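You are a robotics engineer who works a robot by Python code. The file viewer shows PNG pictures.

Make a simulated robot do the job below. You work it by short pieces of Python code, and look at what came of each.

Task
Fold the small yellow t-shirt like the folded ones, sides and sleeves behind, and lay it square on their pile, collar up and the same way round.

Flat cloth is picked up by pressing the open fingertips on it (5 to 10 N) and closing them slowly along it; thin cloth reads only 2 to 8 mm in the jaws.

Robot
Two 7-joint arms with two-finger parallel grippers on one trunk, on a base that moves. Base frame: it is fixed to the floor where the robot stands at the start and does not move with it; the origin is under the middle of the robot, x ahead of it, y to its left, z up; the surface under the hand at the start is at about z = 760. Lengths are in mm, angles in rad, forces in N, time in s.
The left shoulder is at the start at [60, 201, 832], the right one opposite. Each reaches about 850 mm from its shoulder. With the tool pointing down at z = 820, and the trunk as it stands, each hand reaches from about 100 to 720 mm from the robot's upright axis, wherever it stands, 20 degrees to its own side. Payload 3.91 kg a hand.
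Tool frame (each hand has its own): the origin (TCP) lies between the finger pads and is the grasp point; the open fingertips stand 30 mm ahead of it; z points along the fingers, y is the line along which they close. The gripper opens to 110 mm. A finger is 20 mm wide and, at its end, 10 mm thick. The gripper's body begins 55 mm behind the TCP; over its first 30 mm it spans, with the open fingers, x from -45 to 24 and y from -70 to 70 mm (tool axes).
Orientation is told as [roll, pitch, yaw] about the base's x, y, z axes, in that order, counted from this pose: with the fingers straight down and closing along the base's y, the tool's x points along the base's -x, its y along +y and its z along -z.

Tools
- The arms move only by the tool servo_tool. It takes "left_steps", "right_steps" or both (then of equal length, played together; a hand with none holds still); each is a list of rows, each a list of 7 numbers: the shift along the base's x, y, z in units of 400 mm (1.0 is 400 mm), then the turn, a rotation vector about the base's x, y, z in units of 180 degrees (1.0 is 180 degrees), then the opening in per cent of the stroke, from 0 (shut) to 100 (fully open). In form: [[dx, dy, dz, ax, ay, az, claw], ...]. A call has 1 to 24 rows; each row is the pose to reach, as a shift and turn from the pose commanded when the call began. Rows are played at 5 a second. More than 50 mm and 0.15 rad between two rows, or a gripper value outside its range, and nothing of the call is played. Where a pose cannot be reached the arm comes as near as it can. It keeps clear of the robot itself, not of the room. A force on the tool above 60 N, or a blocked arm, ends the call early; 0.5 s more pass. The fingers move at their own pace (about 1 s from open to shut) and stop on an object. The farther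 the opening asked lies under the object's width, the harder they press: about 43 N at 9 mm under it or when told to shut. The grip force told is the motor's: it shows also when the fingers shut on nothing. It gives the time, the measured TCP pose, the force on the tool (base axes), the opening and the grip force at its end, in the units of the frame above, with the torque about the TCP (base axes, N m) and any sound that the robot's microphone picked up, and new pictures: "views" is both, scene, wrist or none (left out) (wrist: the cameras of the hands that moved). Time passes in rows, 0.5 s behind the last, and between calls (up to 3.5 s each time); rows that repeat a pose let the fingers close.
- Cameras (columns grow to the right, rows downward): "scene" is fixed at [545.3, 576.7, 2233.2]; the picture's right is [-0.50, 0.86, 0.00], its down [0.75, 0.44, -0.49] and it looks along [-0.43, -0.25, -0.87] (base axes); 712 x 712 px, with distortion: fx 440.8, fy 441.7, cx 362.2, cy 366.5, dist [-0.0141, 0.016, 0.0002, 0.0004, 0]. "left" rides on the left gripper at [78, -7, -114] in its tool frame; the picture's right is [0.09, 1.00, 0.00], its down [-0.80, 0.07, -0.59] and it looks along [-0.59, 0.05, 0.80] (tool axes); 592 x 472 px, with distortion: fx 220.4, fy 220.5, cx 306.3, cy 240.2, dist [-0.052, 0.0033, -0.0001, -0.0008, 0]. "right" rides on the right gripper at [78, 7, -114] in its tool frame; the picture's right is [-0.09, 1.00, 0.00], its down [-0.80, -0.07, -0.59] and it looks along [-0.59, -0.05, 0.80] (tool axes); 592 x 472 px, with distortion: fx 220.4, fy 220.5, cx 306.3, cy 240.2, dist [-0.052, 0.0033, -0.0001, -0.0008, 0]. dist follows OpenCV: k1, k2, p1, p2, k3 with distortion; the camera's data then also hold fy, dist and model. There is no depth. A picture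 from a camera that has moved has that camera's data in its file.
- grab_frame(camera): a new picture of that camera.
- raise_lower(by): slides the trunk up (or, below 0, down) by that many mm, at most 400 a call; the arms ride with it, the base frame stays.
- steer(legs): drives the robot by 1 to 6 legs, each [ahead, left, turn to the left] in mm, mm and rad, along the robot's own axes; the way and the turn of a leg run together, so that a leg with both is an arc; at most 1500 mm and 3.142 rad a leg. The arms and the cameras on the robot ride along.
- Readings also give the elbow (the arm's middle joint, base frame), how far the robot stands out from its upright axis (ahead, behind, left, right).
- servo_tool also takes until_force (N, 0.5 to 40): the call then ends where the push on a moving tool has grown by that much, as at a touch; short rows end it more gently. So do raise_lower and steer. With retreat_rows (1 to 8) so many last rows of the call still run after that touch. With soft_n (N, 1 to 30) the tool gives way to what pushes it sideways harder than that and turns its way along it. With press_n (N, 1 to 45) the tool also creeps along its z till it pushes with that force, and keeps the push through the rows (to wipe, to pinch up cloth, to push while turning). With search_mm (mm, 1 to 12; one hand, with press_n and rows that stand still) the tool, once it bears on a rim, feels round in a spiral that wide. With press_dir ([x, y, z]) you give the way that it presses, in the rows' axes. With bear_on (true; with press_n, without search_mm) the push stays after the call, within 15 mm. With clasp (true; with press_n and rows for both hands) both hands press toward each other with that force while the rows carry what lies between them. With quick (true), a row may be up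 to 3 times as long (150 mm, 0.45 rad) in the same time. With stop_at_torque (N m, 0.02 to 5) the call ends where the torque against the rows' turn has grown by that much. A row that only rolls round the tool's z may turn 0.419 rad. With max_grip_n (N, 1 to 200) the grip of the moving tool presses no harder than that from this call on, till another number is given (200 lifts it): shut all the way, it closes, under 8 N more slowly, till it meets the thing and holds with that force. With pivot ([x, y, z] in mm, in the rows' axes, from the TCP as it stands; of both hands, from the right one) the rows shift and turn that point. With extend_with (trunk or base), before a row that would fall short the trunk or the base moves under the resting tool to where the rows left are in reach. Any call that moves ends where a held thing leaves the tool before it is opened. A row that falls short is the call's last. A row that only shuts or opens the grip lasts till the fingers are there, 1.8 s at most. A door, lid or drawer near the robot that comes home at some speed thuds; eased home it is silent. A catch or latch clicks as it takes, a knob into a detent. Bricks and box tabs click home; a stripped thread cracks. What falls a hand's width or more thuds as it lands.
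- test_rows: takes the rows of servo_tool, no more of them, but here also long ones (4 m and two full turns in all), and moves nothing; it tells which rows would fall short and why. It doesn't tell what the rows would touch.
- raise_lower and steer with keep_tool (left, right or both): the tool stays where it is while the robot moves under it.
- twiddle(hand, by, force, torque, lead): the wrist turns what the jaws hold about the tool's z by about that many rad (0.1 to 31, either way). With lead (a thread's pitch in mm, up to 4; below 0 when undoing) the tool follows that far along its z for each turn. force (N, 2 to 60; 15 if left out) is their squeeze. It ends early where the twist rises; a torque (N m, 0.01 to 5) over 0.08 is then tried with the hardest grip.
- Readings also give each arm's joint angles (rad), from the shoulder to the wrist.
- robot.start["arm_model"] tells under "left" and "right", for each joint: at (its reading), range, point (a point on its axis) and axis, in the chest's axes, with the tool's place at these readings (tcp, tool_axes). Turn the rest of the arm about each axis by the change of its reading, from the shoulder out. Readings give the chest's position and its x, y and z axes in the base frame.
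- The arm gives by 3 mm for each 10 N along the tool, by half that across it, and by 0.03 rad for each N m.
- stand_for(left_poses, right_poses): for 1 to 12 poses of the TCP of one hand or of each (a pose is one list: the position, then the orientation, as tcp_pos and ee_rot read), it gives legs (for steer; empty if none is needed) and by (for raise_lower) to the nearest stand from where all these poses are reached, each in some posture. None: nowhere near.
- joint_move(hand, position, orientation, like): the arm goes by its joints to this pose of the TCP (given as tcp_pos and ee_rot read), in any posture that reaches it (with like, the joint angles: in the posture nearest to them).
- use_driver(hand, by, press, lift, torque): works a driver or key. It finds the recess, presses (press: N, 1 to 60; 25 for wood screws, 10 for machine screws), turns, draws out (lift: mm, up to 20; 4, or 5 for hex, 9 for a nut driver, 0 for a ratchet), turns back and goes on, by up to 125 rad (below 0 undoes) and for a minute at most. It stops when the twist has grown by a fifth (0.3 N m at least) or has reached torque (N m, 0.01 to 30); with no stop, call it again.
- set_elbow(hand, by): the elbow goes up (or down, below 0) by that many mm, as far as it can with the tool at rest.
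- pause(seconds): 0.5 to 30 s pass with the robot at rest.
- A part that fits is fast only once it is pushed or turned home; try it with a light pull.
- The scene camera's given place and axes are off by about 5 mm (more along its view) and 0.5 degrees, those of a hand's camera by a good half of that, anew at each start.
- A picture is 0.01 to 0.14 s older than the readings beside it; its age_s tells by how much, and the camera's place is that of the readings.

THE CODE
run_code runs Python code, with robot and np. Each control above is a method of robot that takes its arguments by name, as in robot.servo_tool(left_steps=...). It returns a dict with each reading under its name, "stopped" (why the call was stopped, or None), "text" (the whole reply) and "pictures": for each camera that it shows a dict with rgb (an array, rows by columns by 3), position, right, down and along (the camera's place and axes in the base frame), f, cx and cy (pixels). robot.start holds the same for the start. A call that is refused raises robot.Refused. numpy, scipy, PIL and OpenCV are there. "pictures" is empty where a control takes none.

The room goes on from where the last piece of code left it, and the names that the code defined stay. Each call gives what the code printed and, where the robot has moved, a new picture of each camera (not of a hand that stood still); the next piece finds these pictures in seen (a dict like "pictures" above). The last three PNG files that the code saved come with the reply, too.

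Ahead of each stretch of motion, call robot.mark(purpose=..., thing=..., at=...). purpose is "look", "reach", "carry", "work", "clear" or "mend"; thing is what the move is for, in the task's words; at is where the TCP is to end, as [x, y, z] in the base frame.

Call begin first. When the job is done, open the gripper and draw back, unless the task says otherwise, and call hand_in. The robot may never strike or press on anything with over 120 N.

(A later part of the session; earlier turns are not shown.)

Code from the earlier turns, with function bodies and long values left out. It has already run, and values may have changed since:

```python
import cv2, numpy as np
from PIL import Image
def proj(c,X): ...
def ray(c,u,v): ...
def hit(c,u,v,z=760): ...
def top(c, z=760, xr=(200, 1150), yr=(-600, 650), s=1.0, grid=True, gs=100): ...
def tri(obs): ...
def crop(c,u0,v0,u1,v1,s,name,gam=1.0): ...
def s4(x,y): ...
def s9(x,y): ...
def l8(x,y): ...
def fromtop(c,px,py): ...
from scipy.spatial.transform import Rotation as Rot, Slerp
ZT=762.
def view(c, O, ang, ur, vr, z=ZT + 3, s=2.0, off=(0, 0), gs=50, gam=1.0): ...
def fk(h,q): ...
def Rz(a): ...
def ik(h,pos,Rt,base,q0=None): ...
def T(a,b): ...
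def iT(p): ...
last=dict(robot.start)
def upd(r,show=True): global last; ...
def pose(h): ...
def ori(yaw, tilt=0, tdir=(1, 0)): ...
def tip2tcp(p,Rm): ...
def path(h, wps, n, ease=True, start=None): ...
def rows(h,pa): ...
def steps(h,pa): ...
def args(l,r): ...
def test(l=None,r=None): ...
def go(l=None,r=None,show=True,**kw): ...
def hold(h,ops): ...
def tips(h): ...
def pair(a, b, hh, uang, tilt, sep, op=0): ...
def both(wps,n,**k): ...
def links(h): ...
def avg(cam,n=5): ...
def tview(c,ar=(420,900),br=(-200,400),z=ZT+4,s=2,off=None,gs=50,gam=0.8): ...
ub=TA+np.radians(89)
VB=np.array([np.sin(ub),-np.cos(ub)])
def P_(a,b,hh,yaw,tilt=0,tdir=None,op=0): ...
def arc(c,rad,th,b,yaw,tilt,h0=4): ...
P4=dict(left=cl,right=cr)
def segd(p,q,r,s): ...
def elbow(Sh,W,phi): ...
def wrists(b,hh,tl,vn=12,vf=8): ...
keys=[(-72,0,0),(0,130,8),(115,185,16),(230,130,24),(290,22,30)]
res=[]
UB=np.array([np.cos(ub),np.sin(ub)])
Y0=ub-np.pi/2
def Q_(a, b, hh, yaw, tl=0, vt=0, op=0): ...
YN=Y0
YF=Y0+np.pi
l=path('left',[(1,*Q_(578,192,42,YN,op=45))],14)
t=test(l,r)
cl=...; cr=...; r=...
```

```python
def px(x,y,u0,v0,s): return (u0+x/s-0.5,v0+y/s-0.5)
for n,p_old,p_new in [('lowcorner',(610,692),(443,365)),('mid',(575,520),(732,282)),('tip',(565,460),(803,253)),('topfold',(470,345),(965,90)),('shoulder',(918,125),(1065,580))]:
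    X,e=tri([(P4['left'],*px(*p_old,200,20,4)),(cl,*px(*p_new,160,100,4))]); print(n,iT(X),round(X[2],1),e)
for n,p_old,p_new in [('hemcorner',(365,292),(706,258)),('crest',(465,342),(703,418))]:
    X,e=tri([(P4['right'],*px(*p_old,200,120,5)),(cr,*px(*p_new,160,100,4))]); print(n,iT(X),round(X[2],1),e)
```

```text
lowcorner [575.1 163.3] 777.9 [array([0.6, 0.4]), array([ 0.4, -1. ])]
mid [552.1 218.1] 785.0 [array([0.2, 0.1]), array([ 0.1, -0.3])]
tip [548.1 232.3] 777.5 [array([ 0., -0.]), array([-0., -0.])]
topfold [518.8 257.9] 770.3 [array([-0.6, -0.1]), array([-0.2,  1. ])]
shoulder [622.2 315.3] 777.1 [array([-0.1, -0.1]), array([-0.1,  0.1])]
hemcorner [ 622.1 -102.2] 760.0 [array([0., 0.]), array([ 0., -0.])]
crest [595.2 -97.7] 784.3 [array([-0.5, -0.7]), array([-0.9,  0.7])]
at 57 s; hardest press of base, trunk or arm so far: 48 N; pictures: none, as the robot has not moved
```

```python
l=path('left',[(0.25,*Q_(588,199,14,YN,op=40)),(0.4,*Q_(572,199,9,YN,op=40)),(0.85,*Q_(497,197,9,YN,op=40)),(1,*Q_(482,190,32,YN,op=40))],15,ease=False)
r=path('right',[(0.3,*Q_(618,-69,16,YF,0,8,36)),(0.45,*Q_(606,-69,8,YF,0,8,36)),(0.8,*Q_(562,-69,6,YF,0,8,36)),(1,*Q_(566,-69,40,YF,0,8,36))],15,ease=False)
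t=test(l,r)
if 'every row' in t['text']:
    robot.mark(purpose='work',thing='small yellow t-shirt',at=[float(x) for x in l[-1][0]])
    r=go(l,r,views='wrist')
    cl,cr=avg('left'),avg('right')
    Image.fromarray(tview(avg('scene'),ar=(400,750))).save('a.png')
    crop(cl,160,100,500,280,4,'b.png',0.6)
    crop(cr,60,100,400,280,4,'c.png',0.6)
```

```text
[(np.float64(15.2), 0.001), (np.float64(16.0), 0.001)]
every row is in reach
t 60.3 stopped None
left [515.4, 47.1, 823.6] [481.1 190.7] rot [0.0, -0.002, -0.304] F [0.2, -0.2, -0.6] w 43.9 g 0.0 q [-0.724, 0.628, -0.309, 2.215, -0.288, 0.492, 0.703]
right [527.7, -227.6, 832.5] [570.5 -69.3] rot [-0.002, -0.145, 2.841] F [0.2, 0.2, -0.4] w 39.4 g 0.1 q [0.126, 0.623, 0.25, 1.887, -0.604, 0.93, -2.574]
at 61 s; hardest press of base, trunk or arm so far: 48 N; pictures: scene, right, left, a.png, b.png, c.png
```

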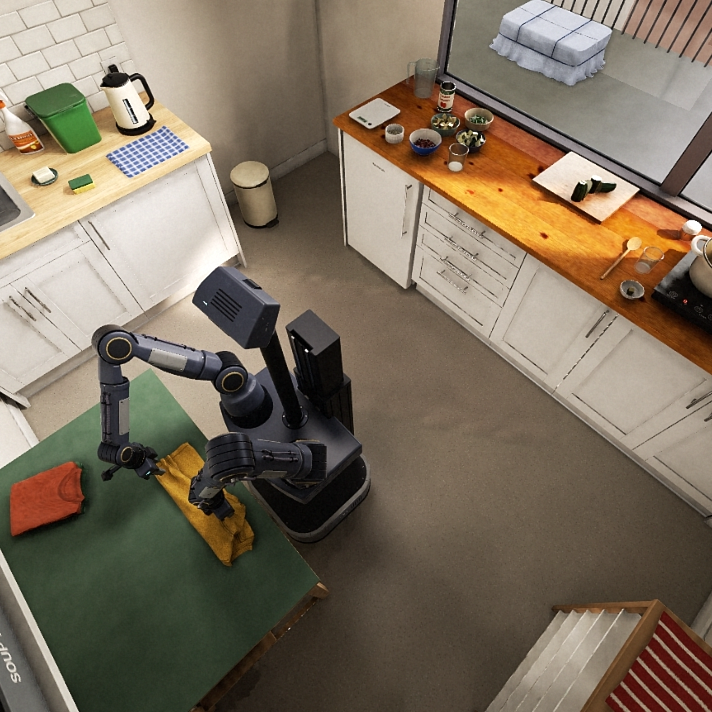

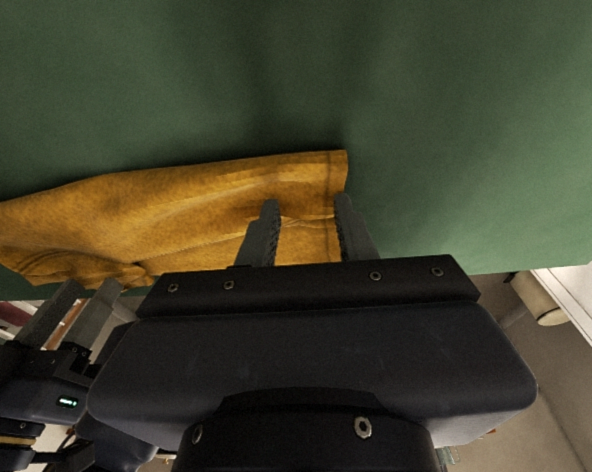

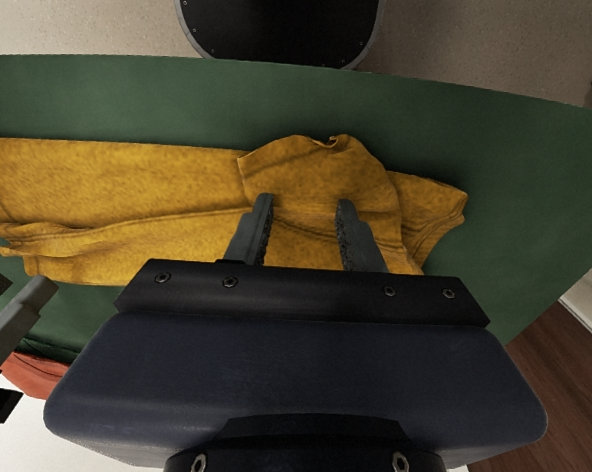

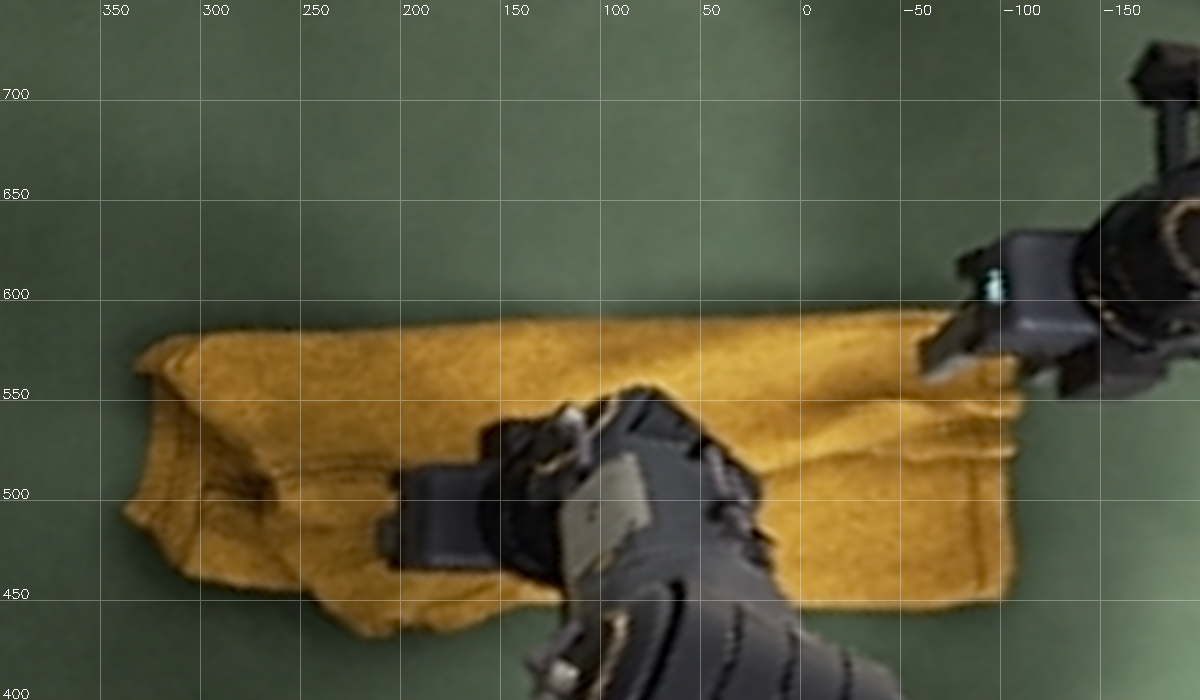

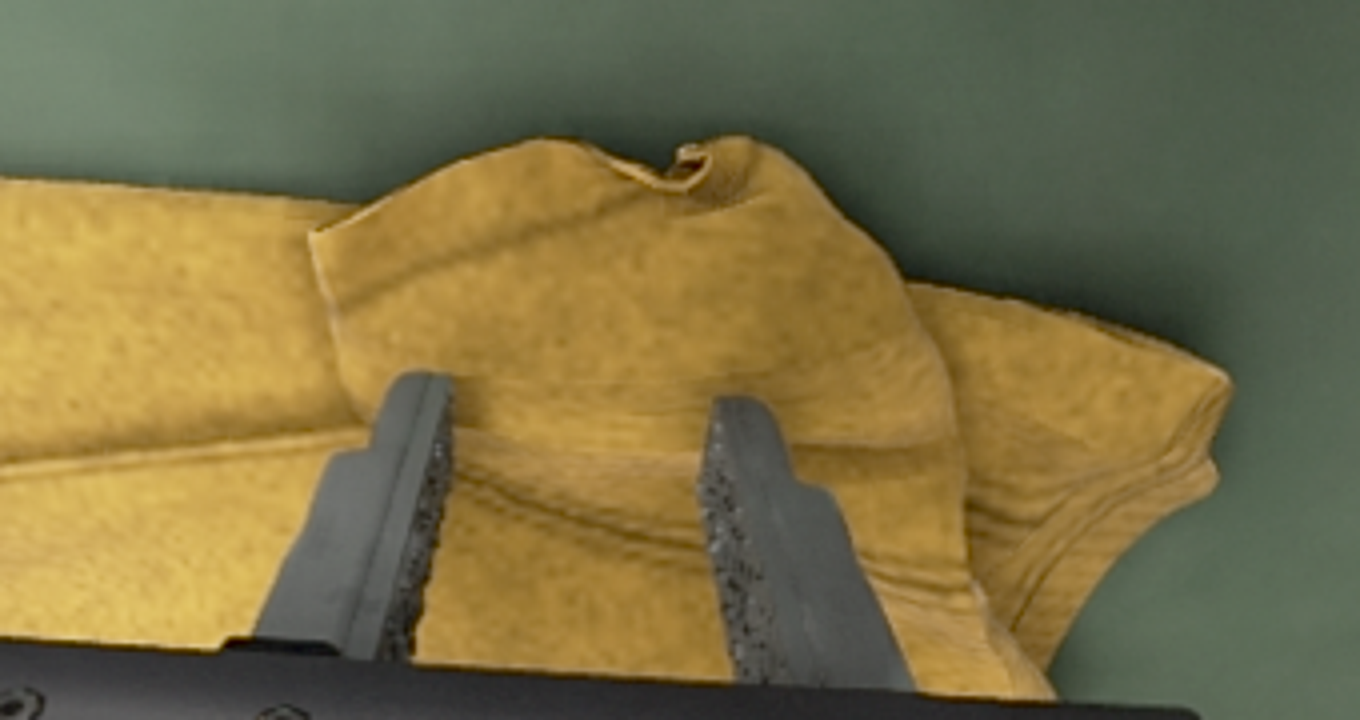

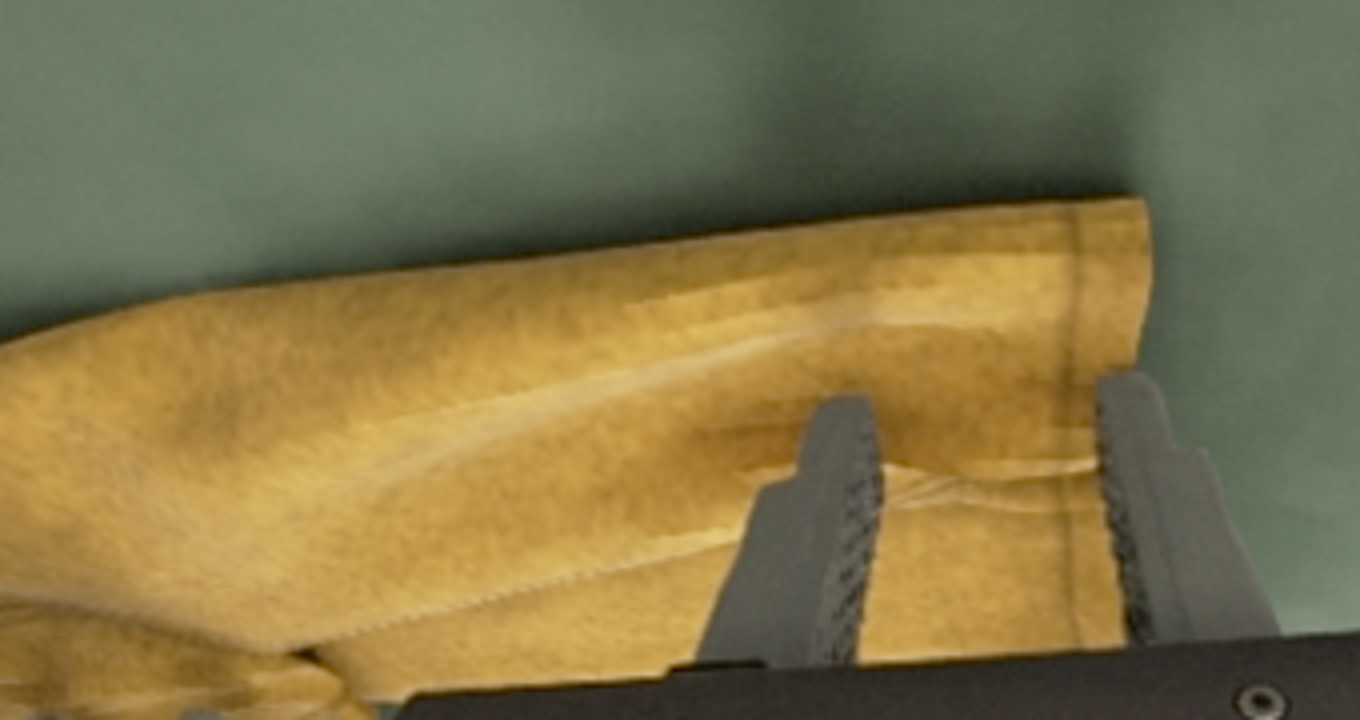

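```python
l=path('left',[(0.3,*Q_(522,199,42,YN,op=82)),(0.42,*Q_(528,199,24,YN,op=82)),(0.55,*Q_(531,199,8,YN,op=82)),(1,*Q_(582,199,8,YN,op=82))],15,ease=False)
r=path('right',[(0.3,*Q_(550,-40,38,YF,0,8,82)),(0.42,*Q_(547,-40,22,YF,0,8,82)),(0.55,*Q_(549,-40,6,YF,0,8,82)),(1,*Q_(585,-40,6,YF,0,8,82))],15,ease=False)
t=test(l,r)
if 'every row' in t['text']:
    robot.mark(purpose='mend',thing='small yellow t-shirt',at=[float(x) for x in l[-1][0]])
    r=go(l,r,views='wrist')
    cl,cr=avg('left'),avg('right')
    Image.fromarray(tview(avg('scene'),ar=(400,750))).save('a.png')
    crop(cl,100,0,592,280,3,'b.png',0.6)
    crop(cr,0,100,450,280,3,'c.png',0.6)
```

```text
[(np.float64(13.8), 0.0), (np.float64(11.4), 0.001)]
every row is in reach
t 64.0 stopped None
left [615.4, 26.7, 799.9] [582.8 199.4] rot [-0.005, -0.002, -0.304] F [-0.3, 0.0, 0.3] w 90.4 g 0.0 q [-0.501, 0.794, -0.257, 1.892, -0.264, 0.592, 0.518]
right [553.8, -204.6, 797.2] [589.  -39.9] rot [-0.002, -0.138, 2.833] F [-0.4, 0.2, 0.6] w 90.7 g 0.0 q [0.072, 0.763, 0.23, 1.822, -0.651, 0.873, -2.484]
at 67 s; hardest press of base, trunk or arm so far: 48 N; pictures: scene, right, left, a.png, b.png, c.png
```

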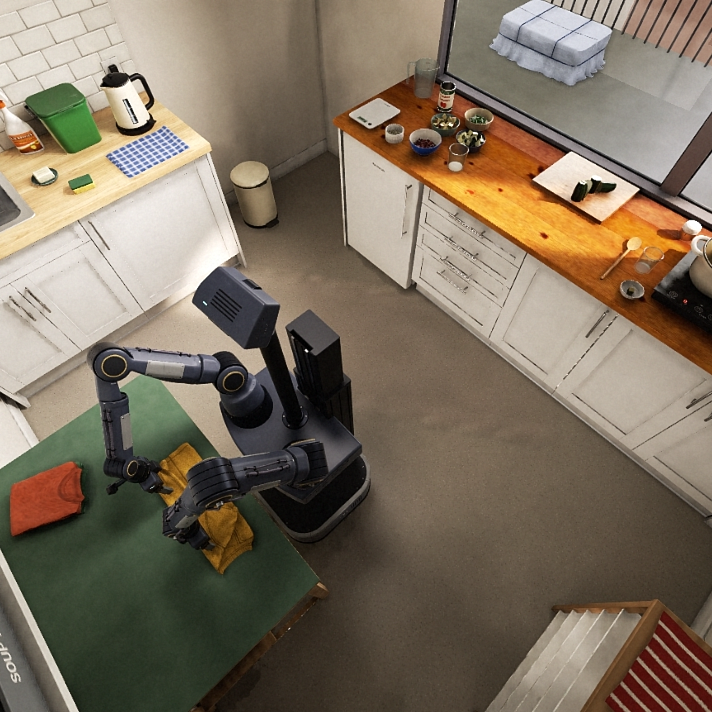

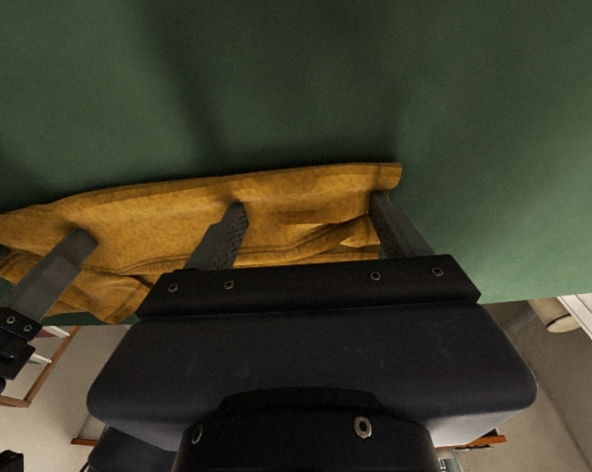

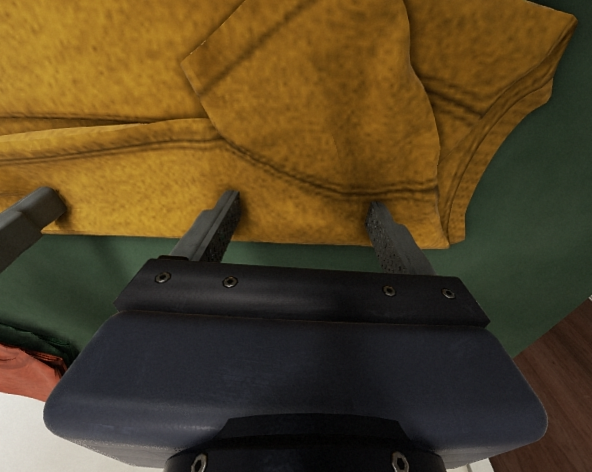

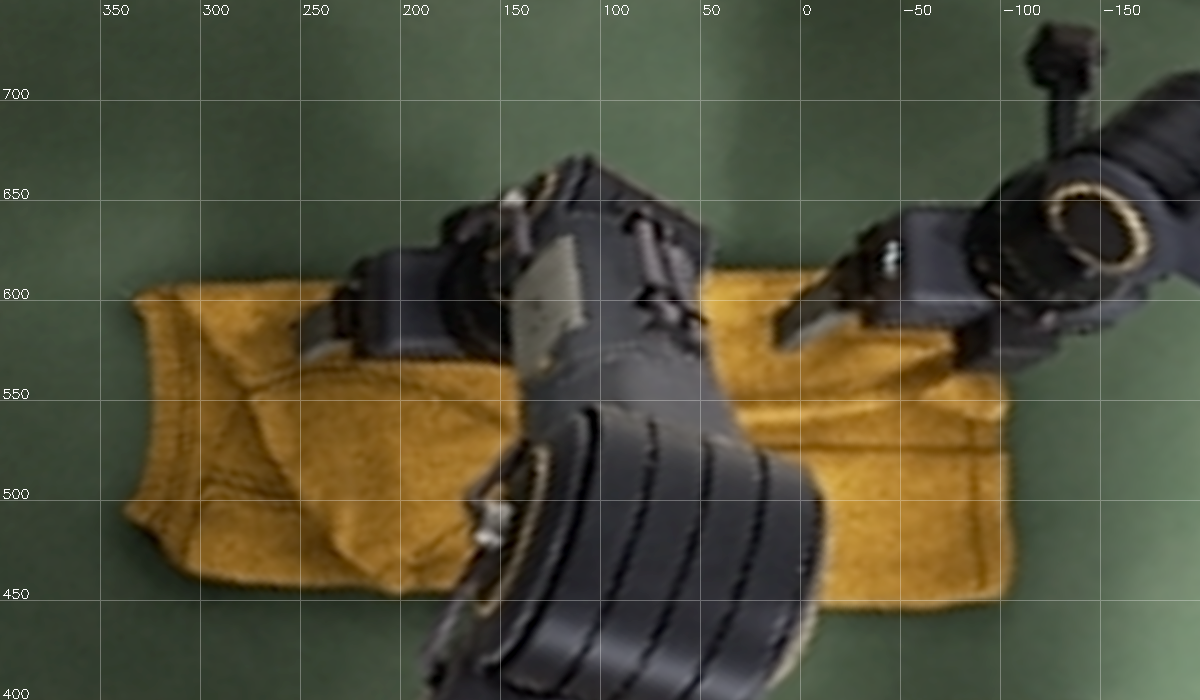

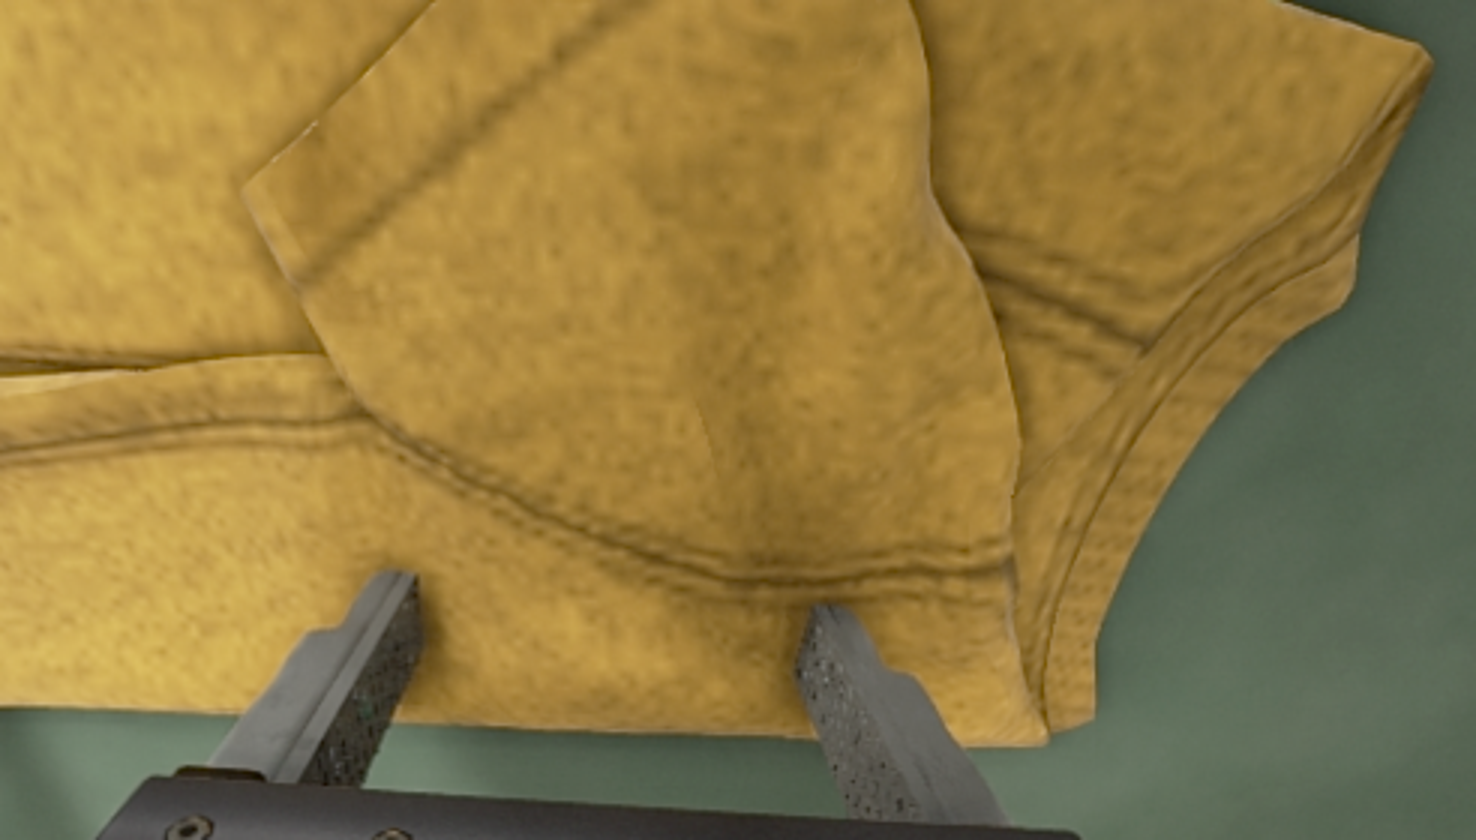

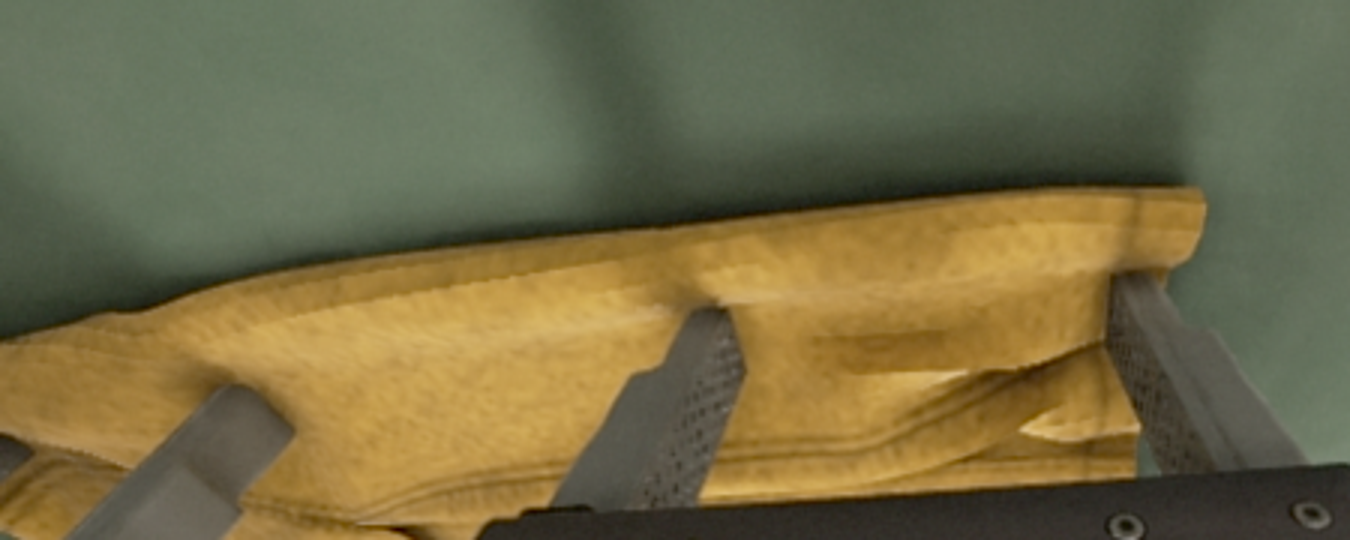

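```python
l=path('left',[(1,*Q_(622,200,8,YN,op=82))],6)
r=path('right',[(1,*Q_(604,-40,6,YF,0,8,82))],6)
r=go(l,r,views='wrist')
cl,cr=avg('left'),avg('right')
Image.fromarray(tview(avg('scene'),ar=(400,750))).save('a.png')
crop(cl,100,0,592,280,3,'b.png',0.6)
crop(cr,0,100,450,280,3,'c.png',0.6)
```

```text
t 68.6 stopped None
left [653.4, 15.3, 799.7] [622.5 199.2] rot [0.002, 0.005, -0.305] F [0.1, -0.2, 0.0] w 90.4 g 0.1 q [-0.449, 0.853, -0.237, 1.737, -0.251, 0.684, 0.468]
right [572.4, -210.2, 797.6] [608.5 -40. ] rot [-0.002, -0.138, 2.841] F [-0.1, 0.0, 0.1] w 90.7 g 0.0 q [0.077, 0.796, 0.239, 1.744, -0.644, 0.916, -2.52]
at 69 s; hardest press of base, trunk or arm so far: 48 N; pictures: scene, right, left, a.png, b.png, c.png
```

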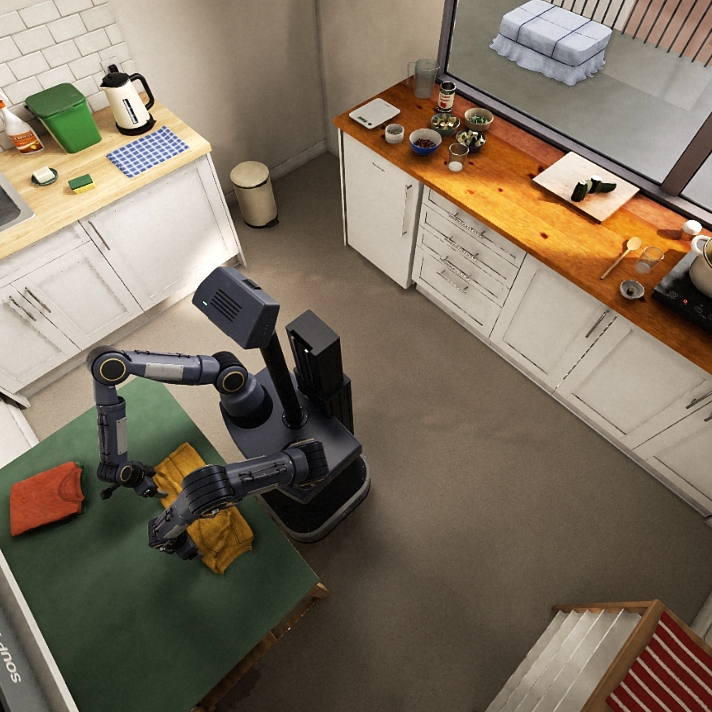

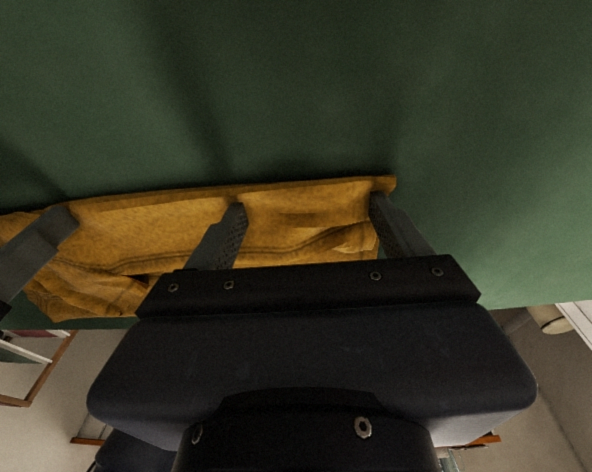

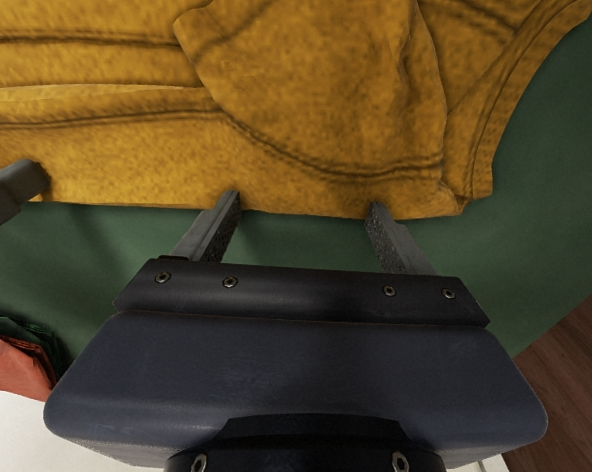

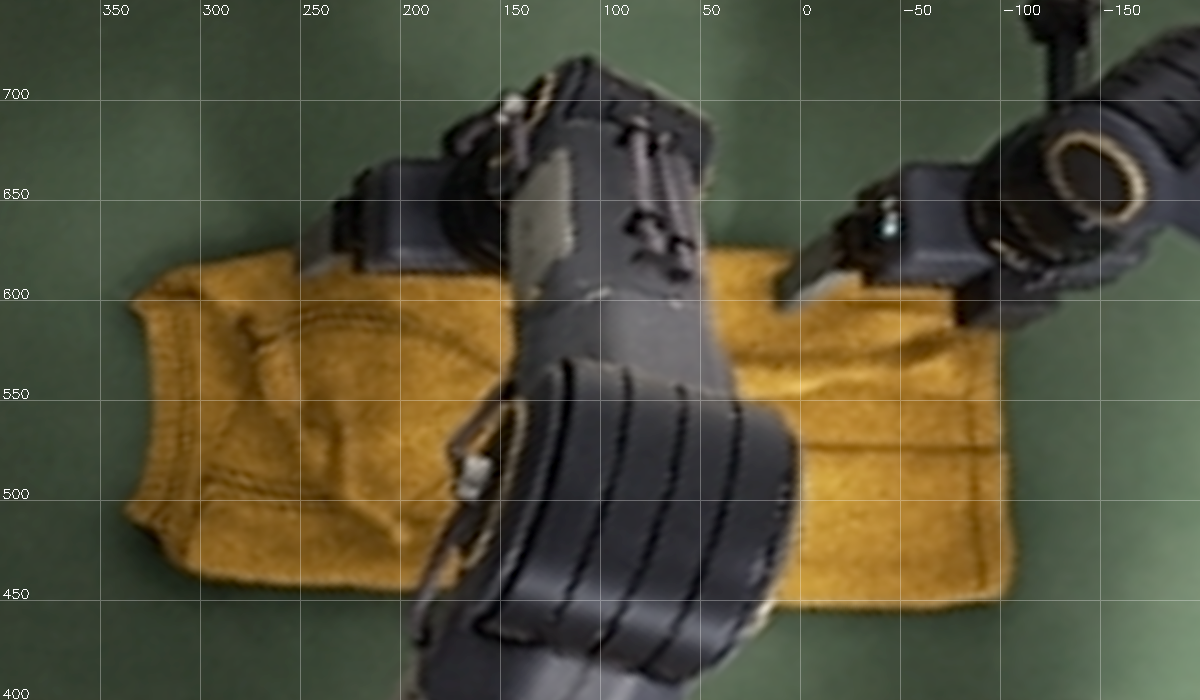

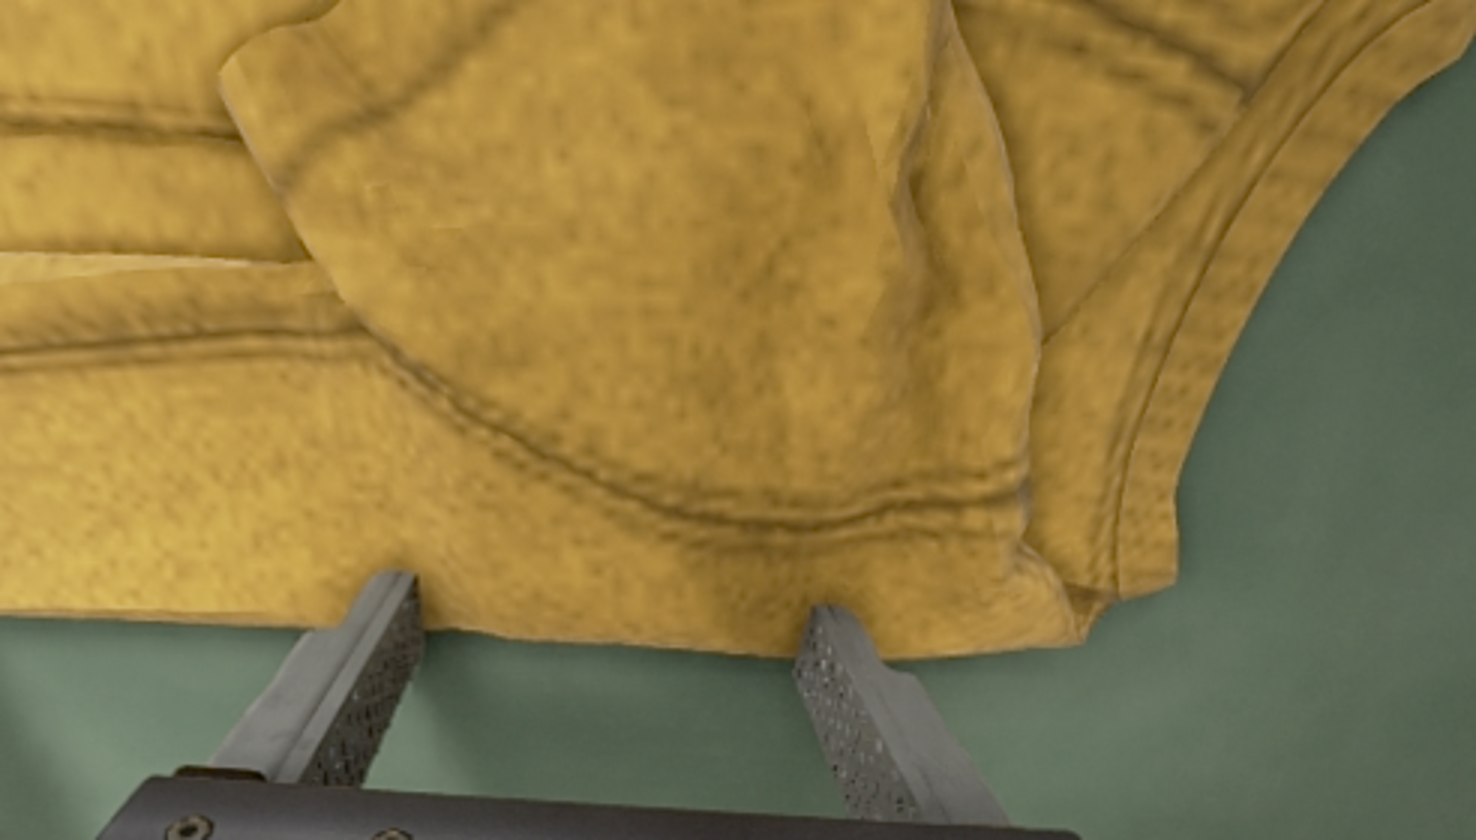

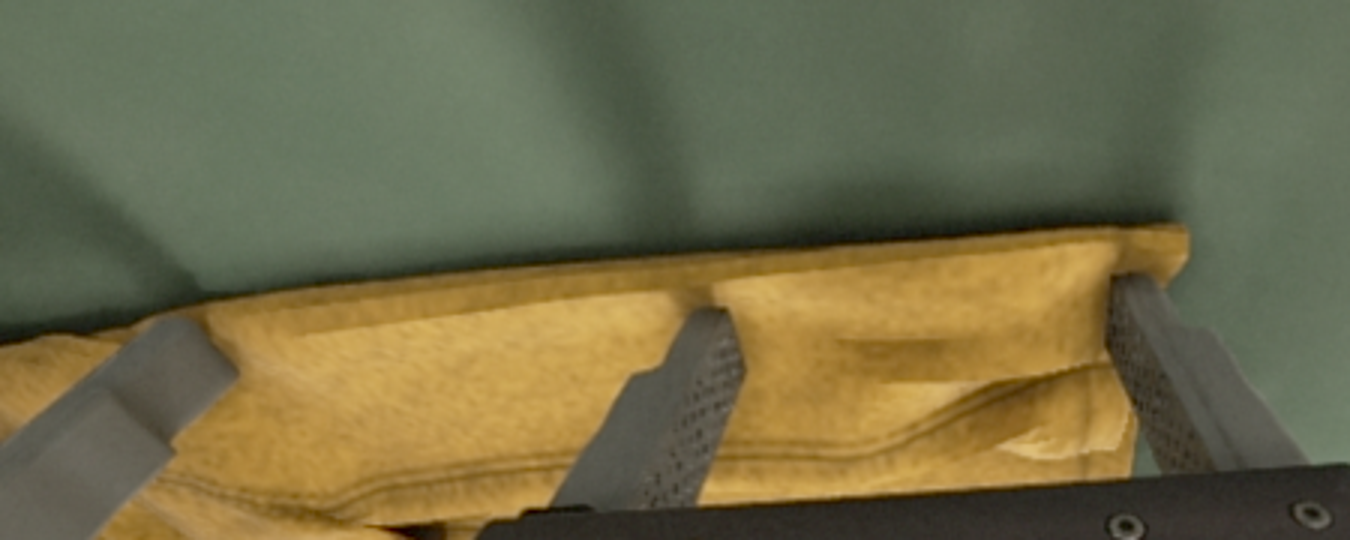

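```python
l=path('left',[(0.14,*Q_(622,199,36,YN,op=82)),(0.5,*Q_(515,120,70,YN,0,-6,55)),(0.85,*Q_(472,-45,52,YN,0,-10,40)),(1,*Q_(470,-70,34,YN,0,-10,40))],15)
r=path('right',[(0.2,*Q_(604,-40,32,YF,0,8,82)),(0.6,*Q_(604,-62,42,YF,0,8,48)),(1,*Q_(603,-69,36,YF,0,8,40))],15)
t=test(l,r)
if 'every row' in t['text']:
    robot.mark(purpose='reach',thing='small yellow t-shirt',at=[*map(float,T(470,-70)),792.])
    r=go(l,r,views='wrist')
    cl,cr=avg('left'),avg('right')
    Image.fromarray(tview(avg('scene'),ar=(400,750))).save('a.png')
    Image.fromarray(tview(cl,ar=(400,650),br=(-160,100),s=4,gs=25,gam=0.7)).save('b.png')
    Image.fromarray(tview(cr,ar=(450,700),br=(-160,100),s=4,gs=25,gam=0.7)).save('c.png')
```

```text
[(np.float64(46.6), 0.024), (np.float64(8.3), 0.001)]
every row is in reach
t 72.1 stopped None
left [425.2, -198.8, 825.8] [464.  -70.7] rot [0.002, -0.175, -0.302] F [-0.1, 0.0, -0.4] w 44.6 g 0.2 q [-1.223, 1.051, -0.225, 1.651, -0.194, 0.684, 1.208]
right [562.6, -238.2, 827.6] [607.  -69.7] rot [-0.002, -0.138, 2.841] F [0.2, 0.1, -0.3] w 44.7 g 0.1 q [0.133, 0.703, 0.262, 1.752, -0.614, 0.981, -2.601]
at 72 s; hardest press of base, trunk or arm so far: 48 N; pictures: scene, right, left, a.png, b.png, c.png
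```

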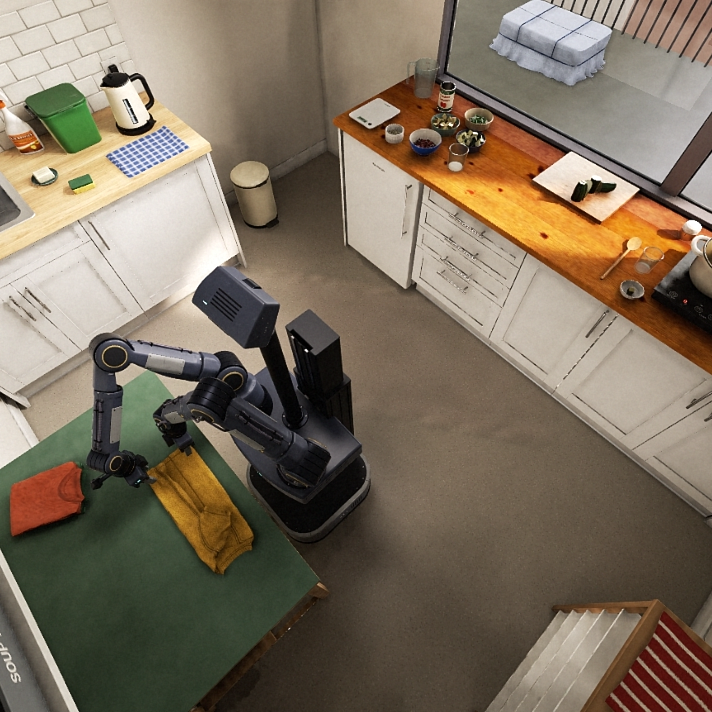

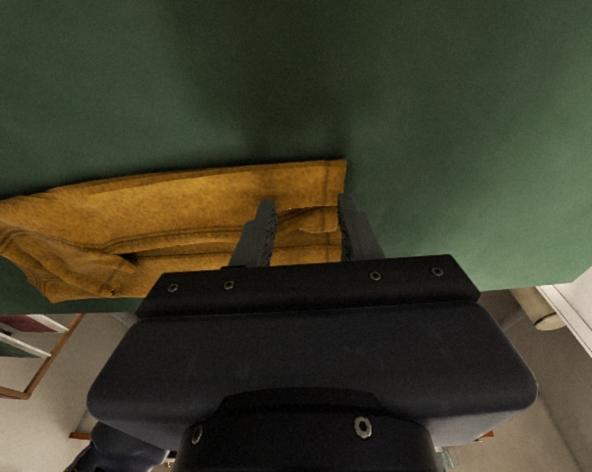

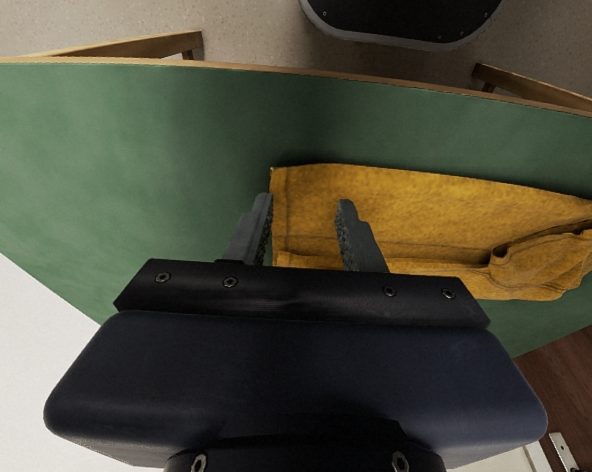

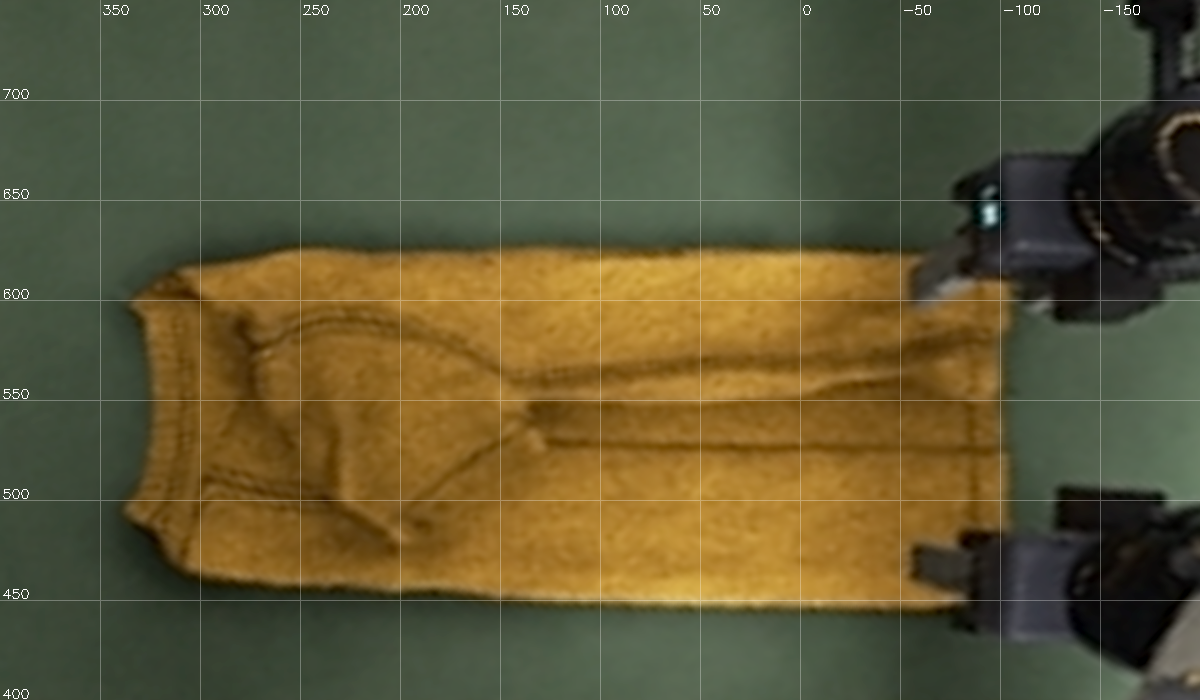

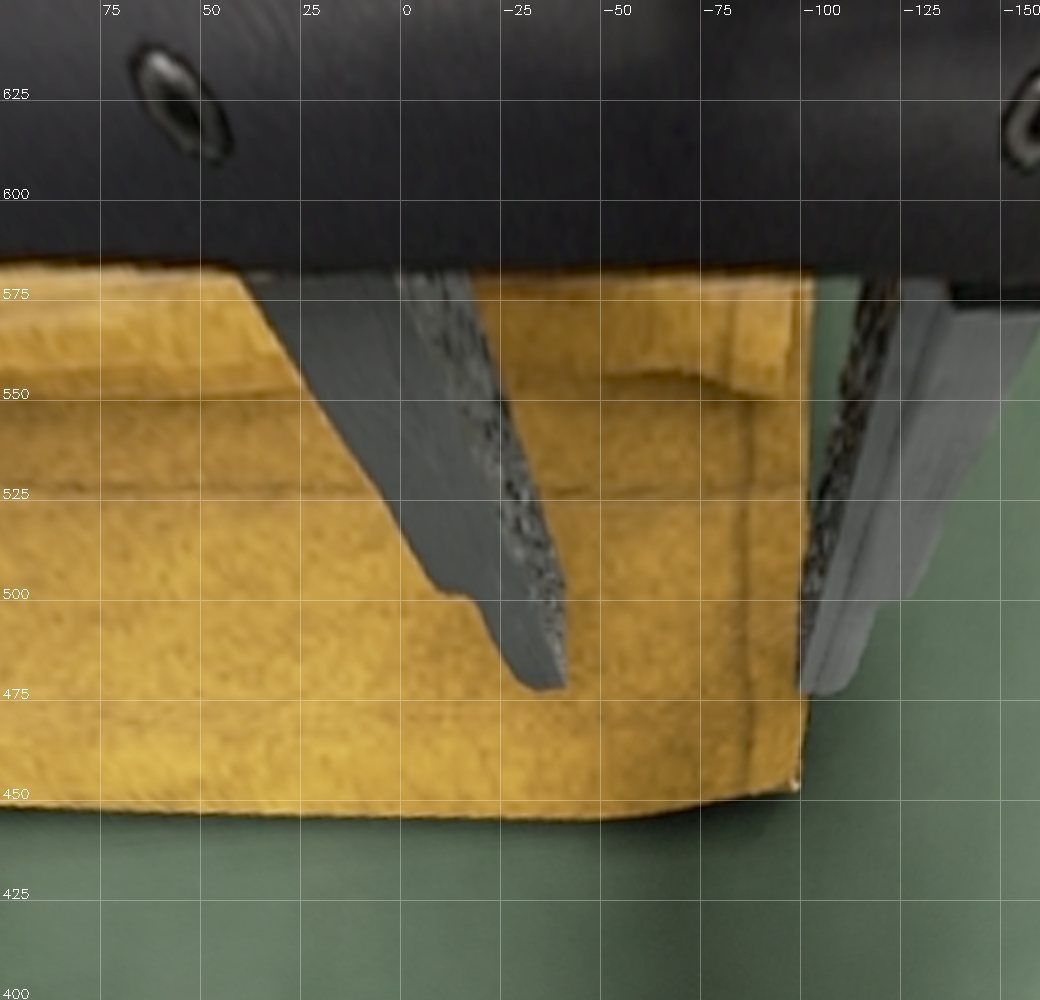

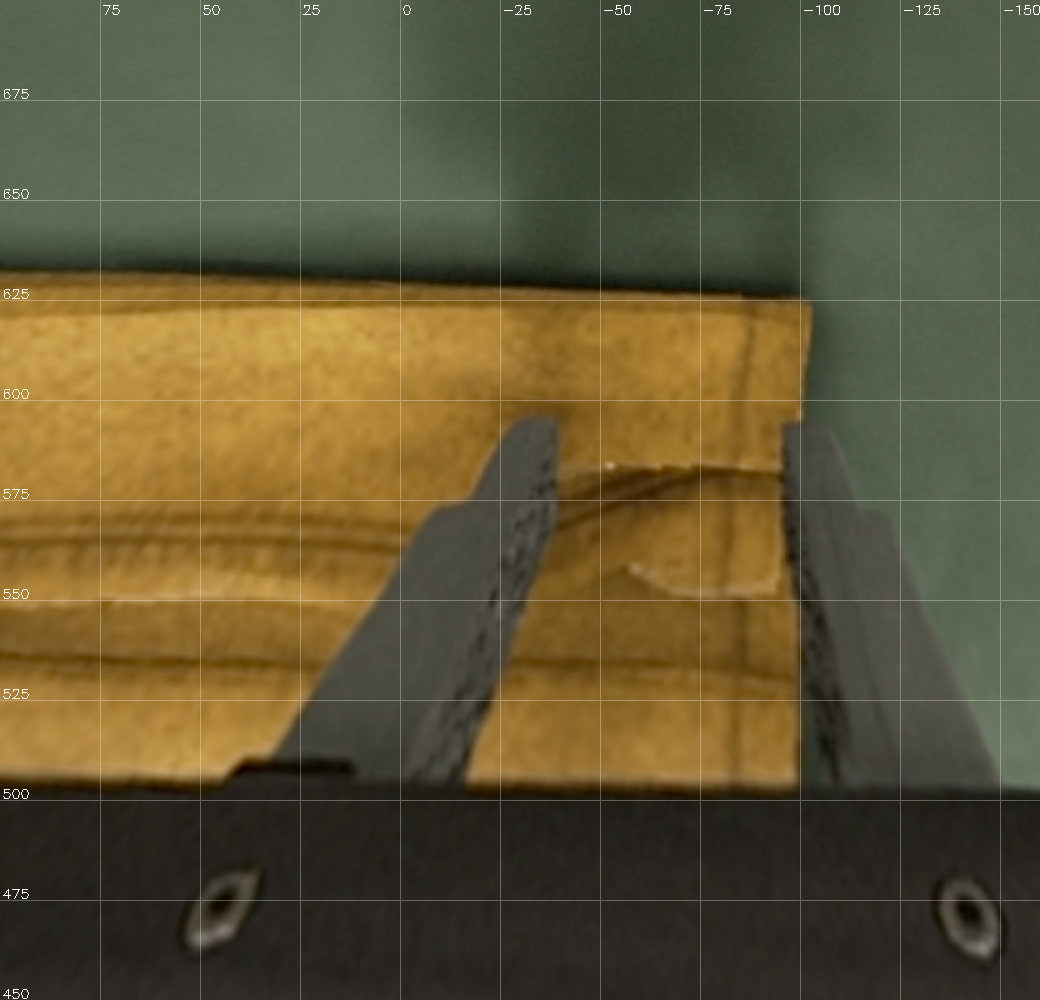

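```python
VN,VF=-6,5
l=[Q_(472,-67,20,YN,0,VN,40),Q_(472,-67,0,YN,0,VN,40)]; r=[Q_(602,-67,20,YF,0,VF,40),Q_(602,-67,0,YF,0,VF,40)]
fold=[(-45,75,4),(15,138,10),(99,160,16),(180,135,22),(232,75,27),(250,24,30),(305,22,30)]
for b,hh,tl in fold:
    l.append(Q_(474,b,hh,YN,tl,VN)); r.append(Q_(604,b,hh,YF,tl,VF))
t=test(l,r)
if 'every row' in t['text']:
    l=path('left',[(1,*Q_(472,-67,5,YN,0,VN,40))],4); r=path('right',[(1,*Q_(602,-67,5,YF,0,VF,40))],4)
    go(l,r,until_force=4,show=False)
    go(hold('left',[40]*4),hold('right',[40]*4),press_n=8)
    ops=[36,32,28,24,20,16,12,8,0,0]
    robot.mark(purpose='work',thing='small yellow t-shirt',at=[float(x) for x in pose('left')[0]])
    r=go(hold('left',ops),hold('right',ops),press_n=8,views='wrist')
    cl,cr=avg('left'),avg('right')
    Image.fromarray(tview(avg('scene'),ar=(400,750))).save('a.png')
    crop(cl,200,120,420,280,5,'b.png',0.6)
    crop(cr,200,120,420,280,5,'c.png',0.6)
```

```text
[(np.float64(89.6), 0.105), (np.float64(89.6), 0.105)]
every row is in reach
t 75.5 stopped None
left [431.0, -196.4, 794.1] [468.9 -66.7] rot [0.0, -0.11, -0.307] F [-1.7, 1.1, 8.6] w 44.6 g 0.0 q [-1.14, 1.117, -0.183, 1.628, -0.173, 0.654, 1.148]
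right [561.1, -234.2, 794.5] [604.4 -66.2] rot [0.005, -0.087, 2.836] F [-1.1, 0.2, 8.4] w 44.5 g 0.1 q [0.119, 0.754, 0.218, 1.803, -0.695, 0.841, -2.525]
t 78.8 stopped None
left [431.8, -196.5, 794.4] [469.7 -66.6] rot [-0.004, -0.108, -0.305] F [-0.1, 0.9, 6.0] w 4.5 g 42.6 q [-1.138, 1.114, -0.182, 1.63, -0.171, 0.651, 1.147]
right [561.4, -234.0, 794.6] [604.6 -66. ] rot [0.0, -0.084, 2.84] F [0.9, 1.1, 8.3] w 3.9 g 25.7 q [0.124, 0.752, 0.222, 1.806, -0.693, 0.838, -2.531]
at 79 s; hardest press of base, trunk or arm so far: 48 N; pictures: scene, right, left, a.png, b.png, c.png
```

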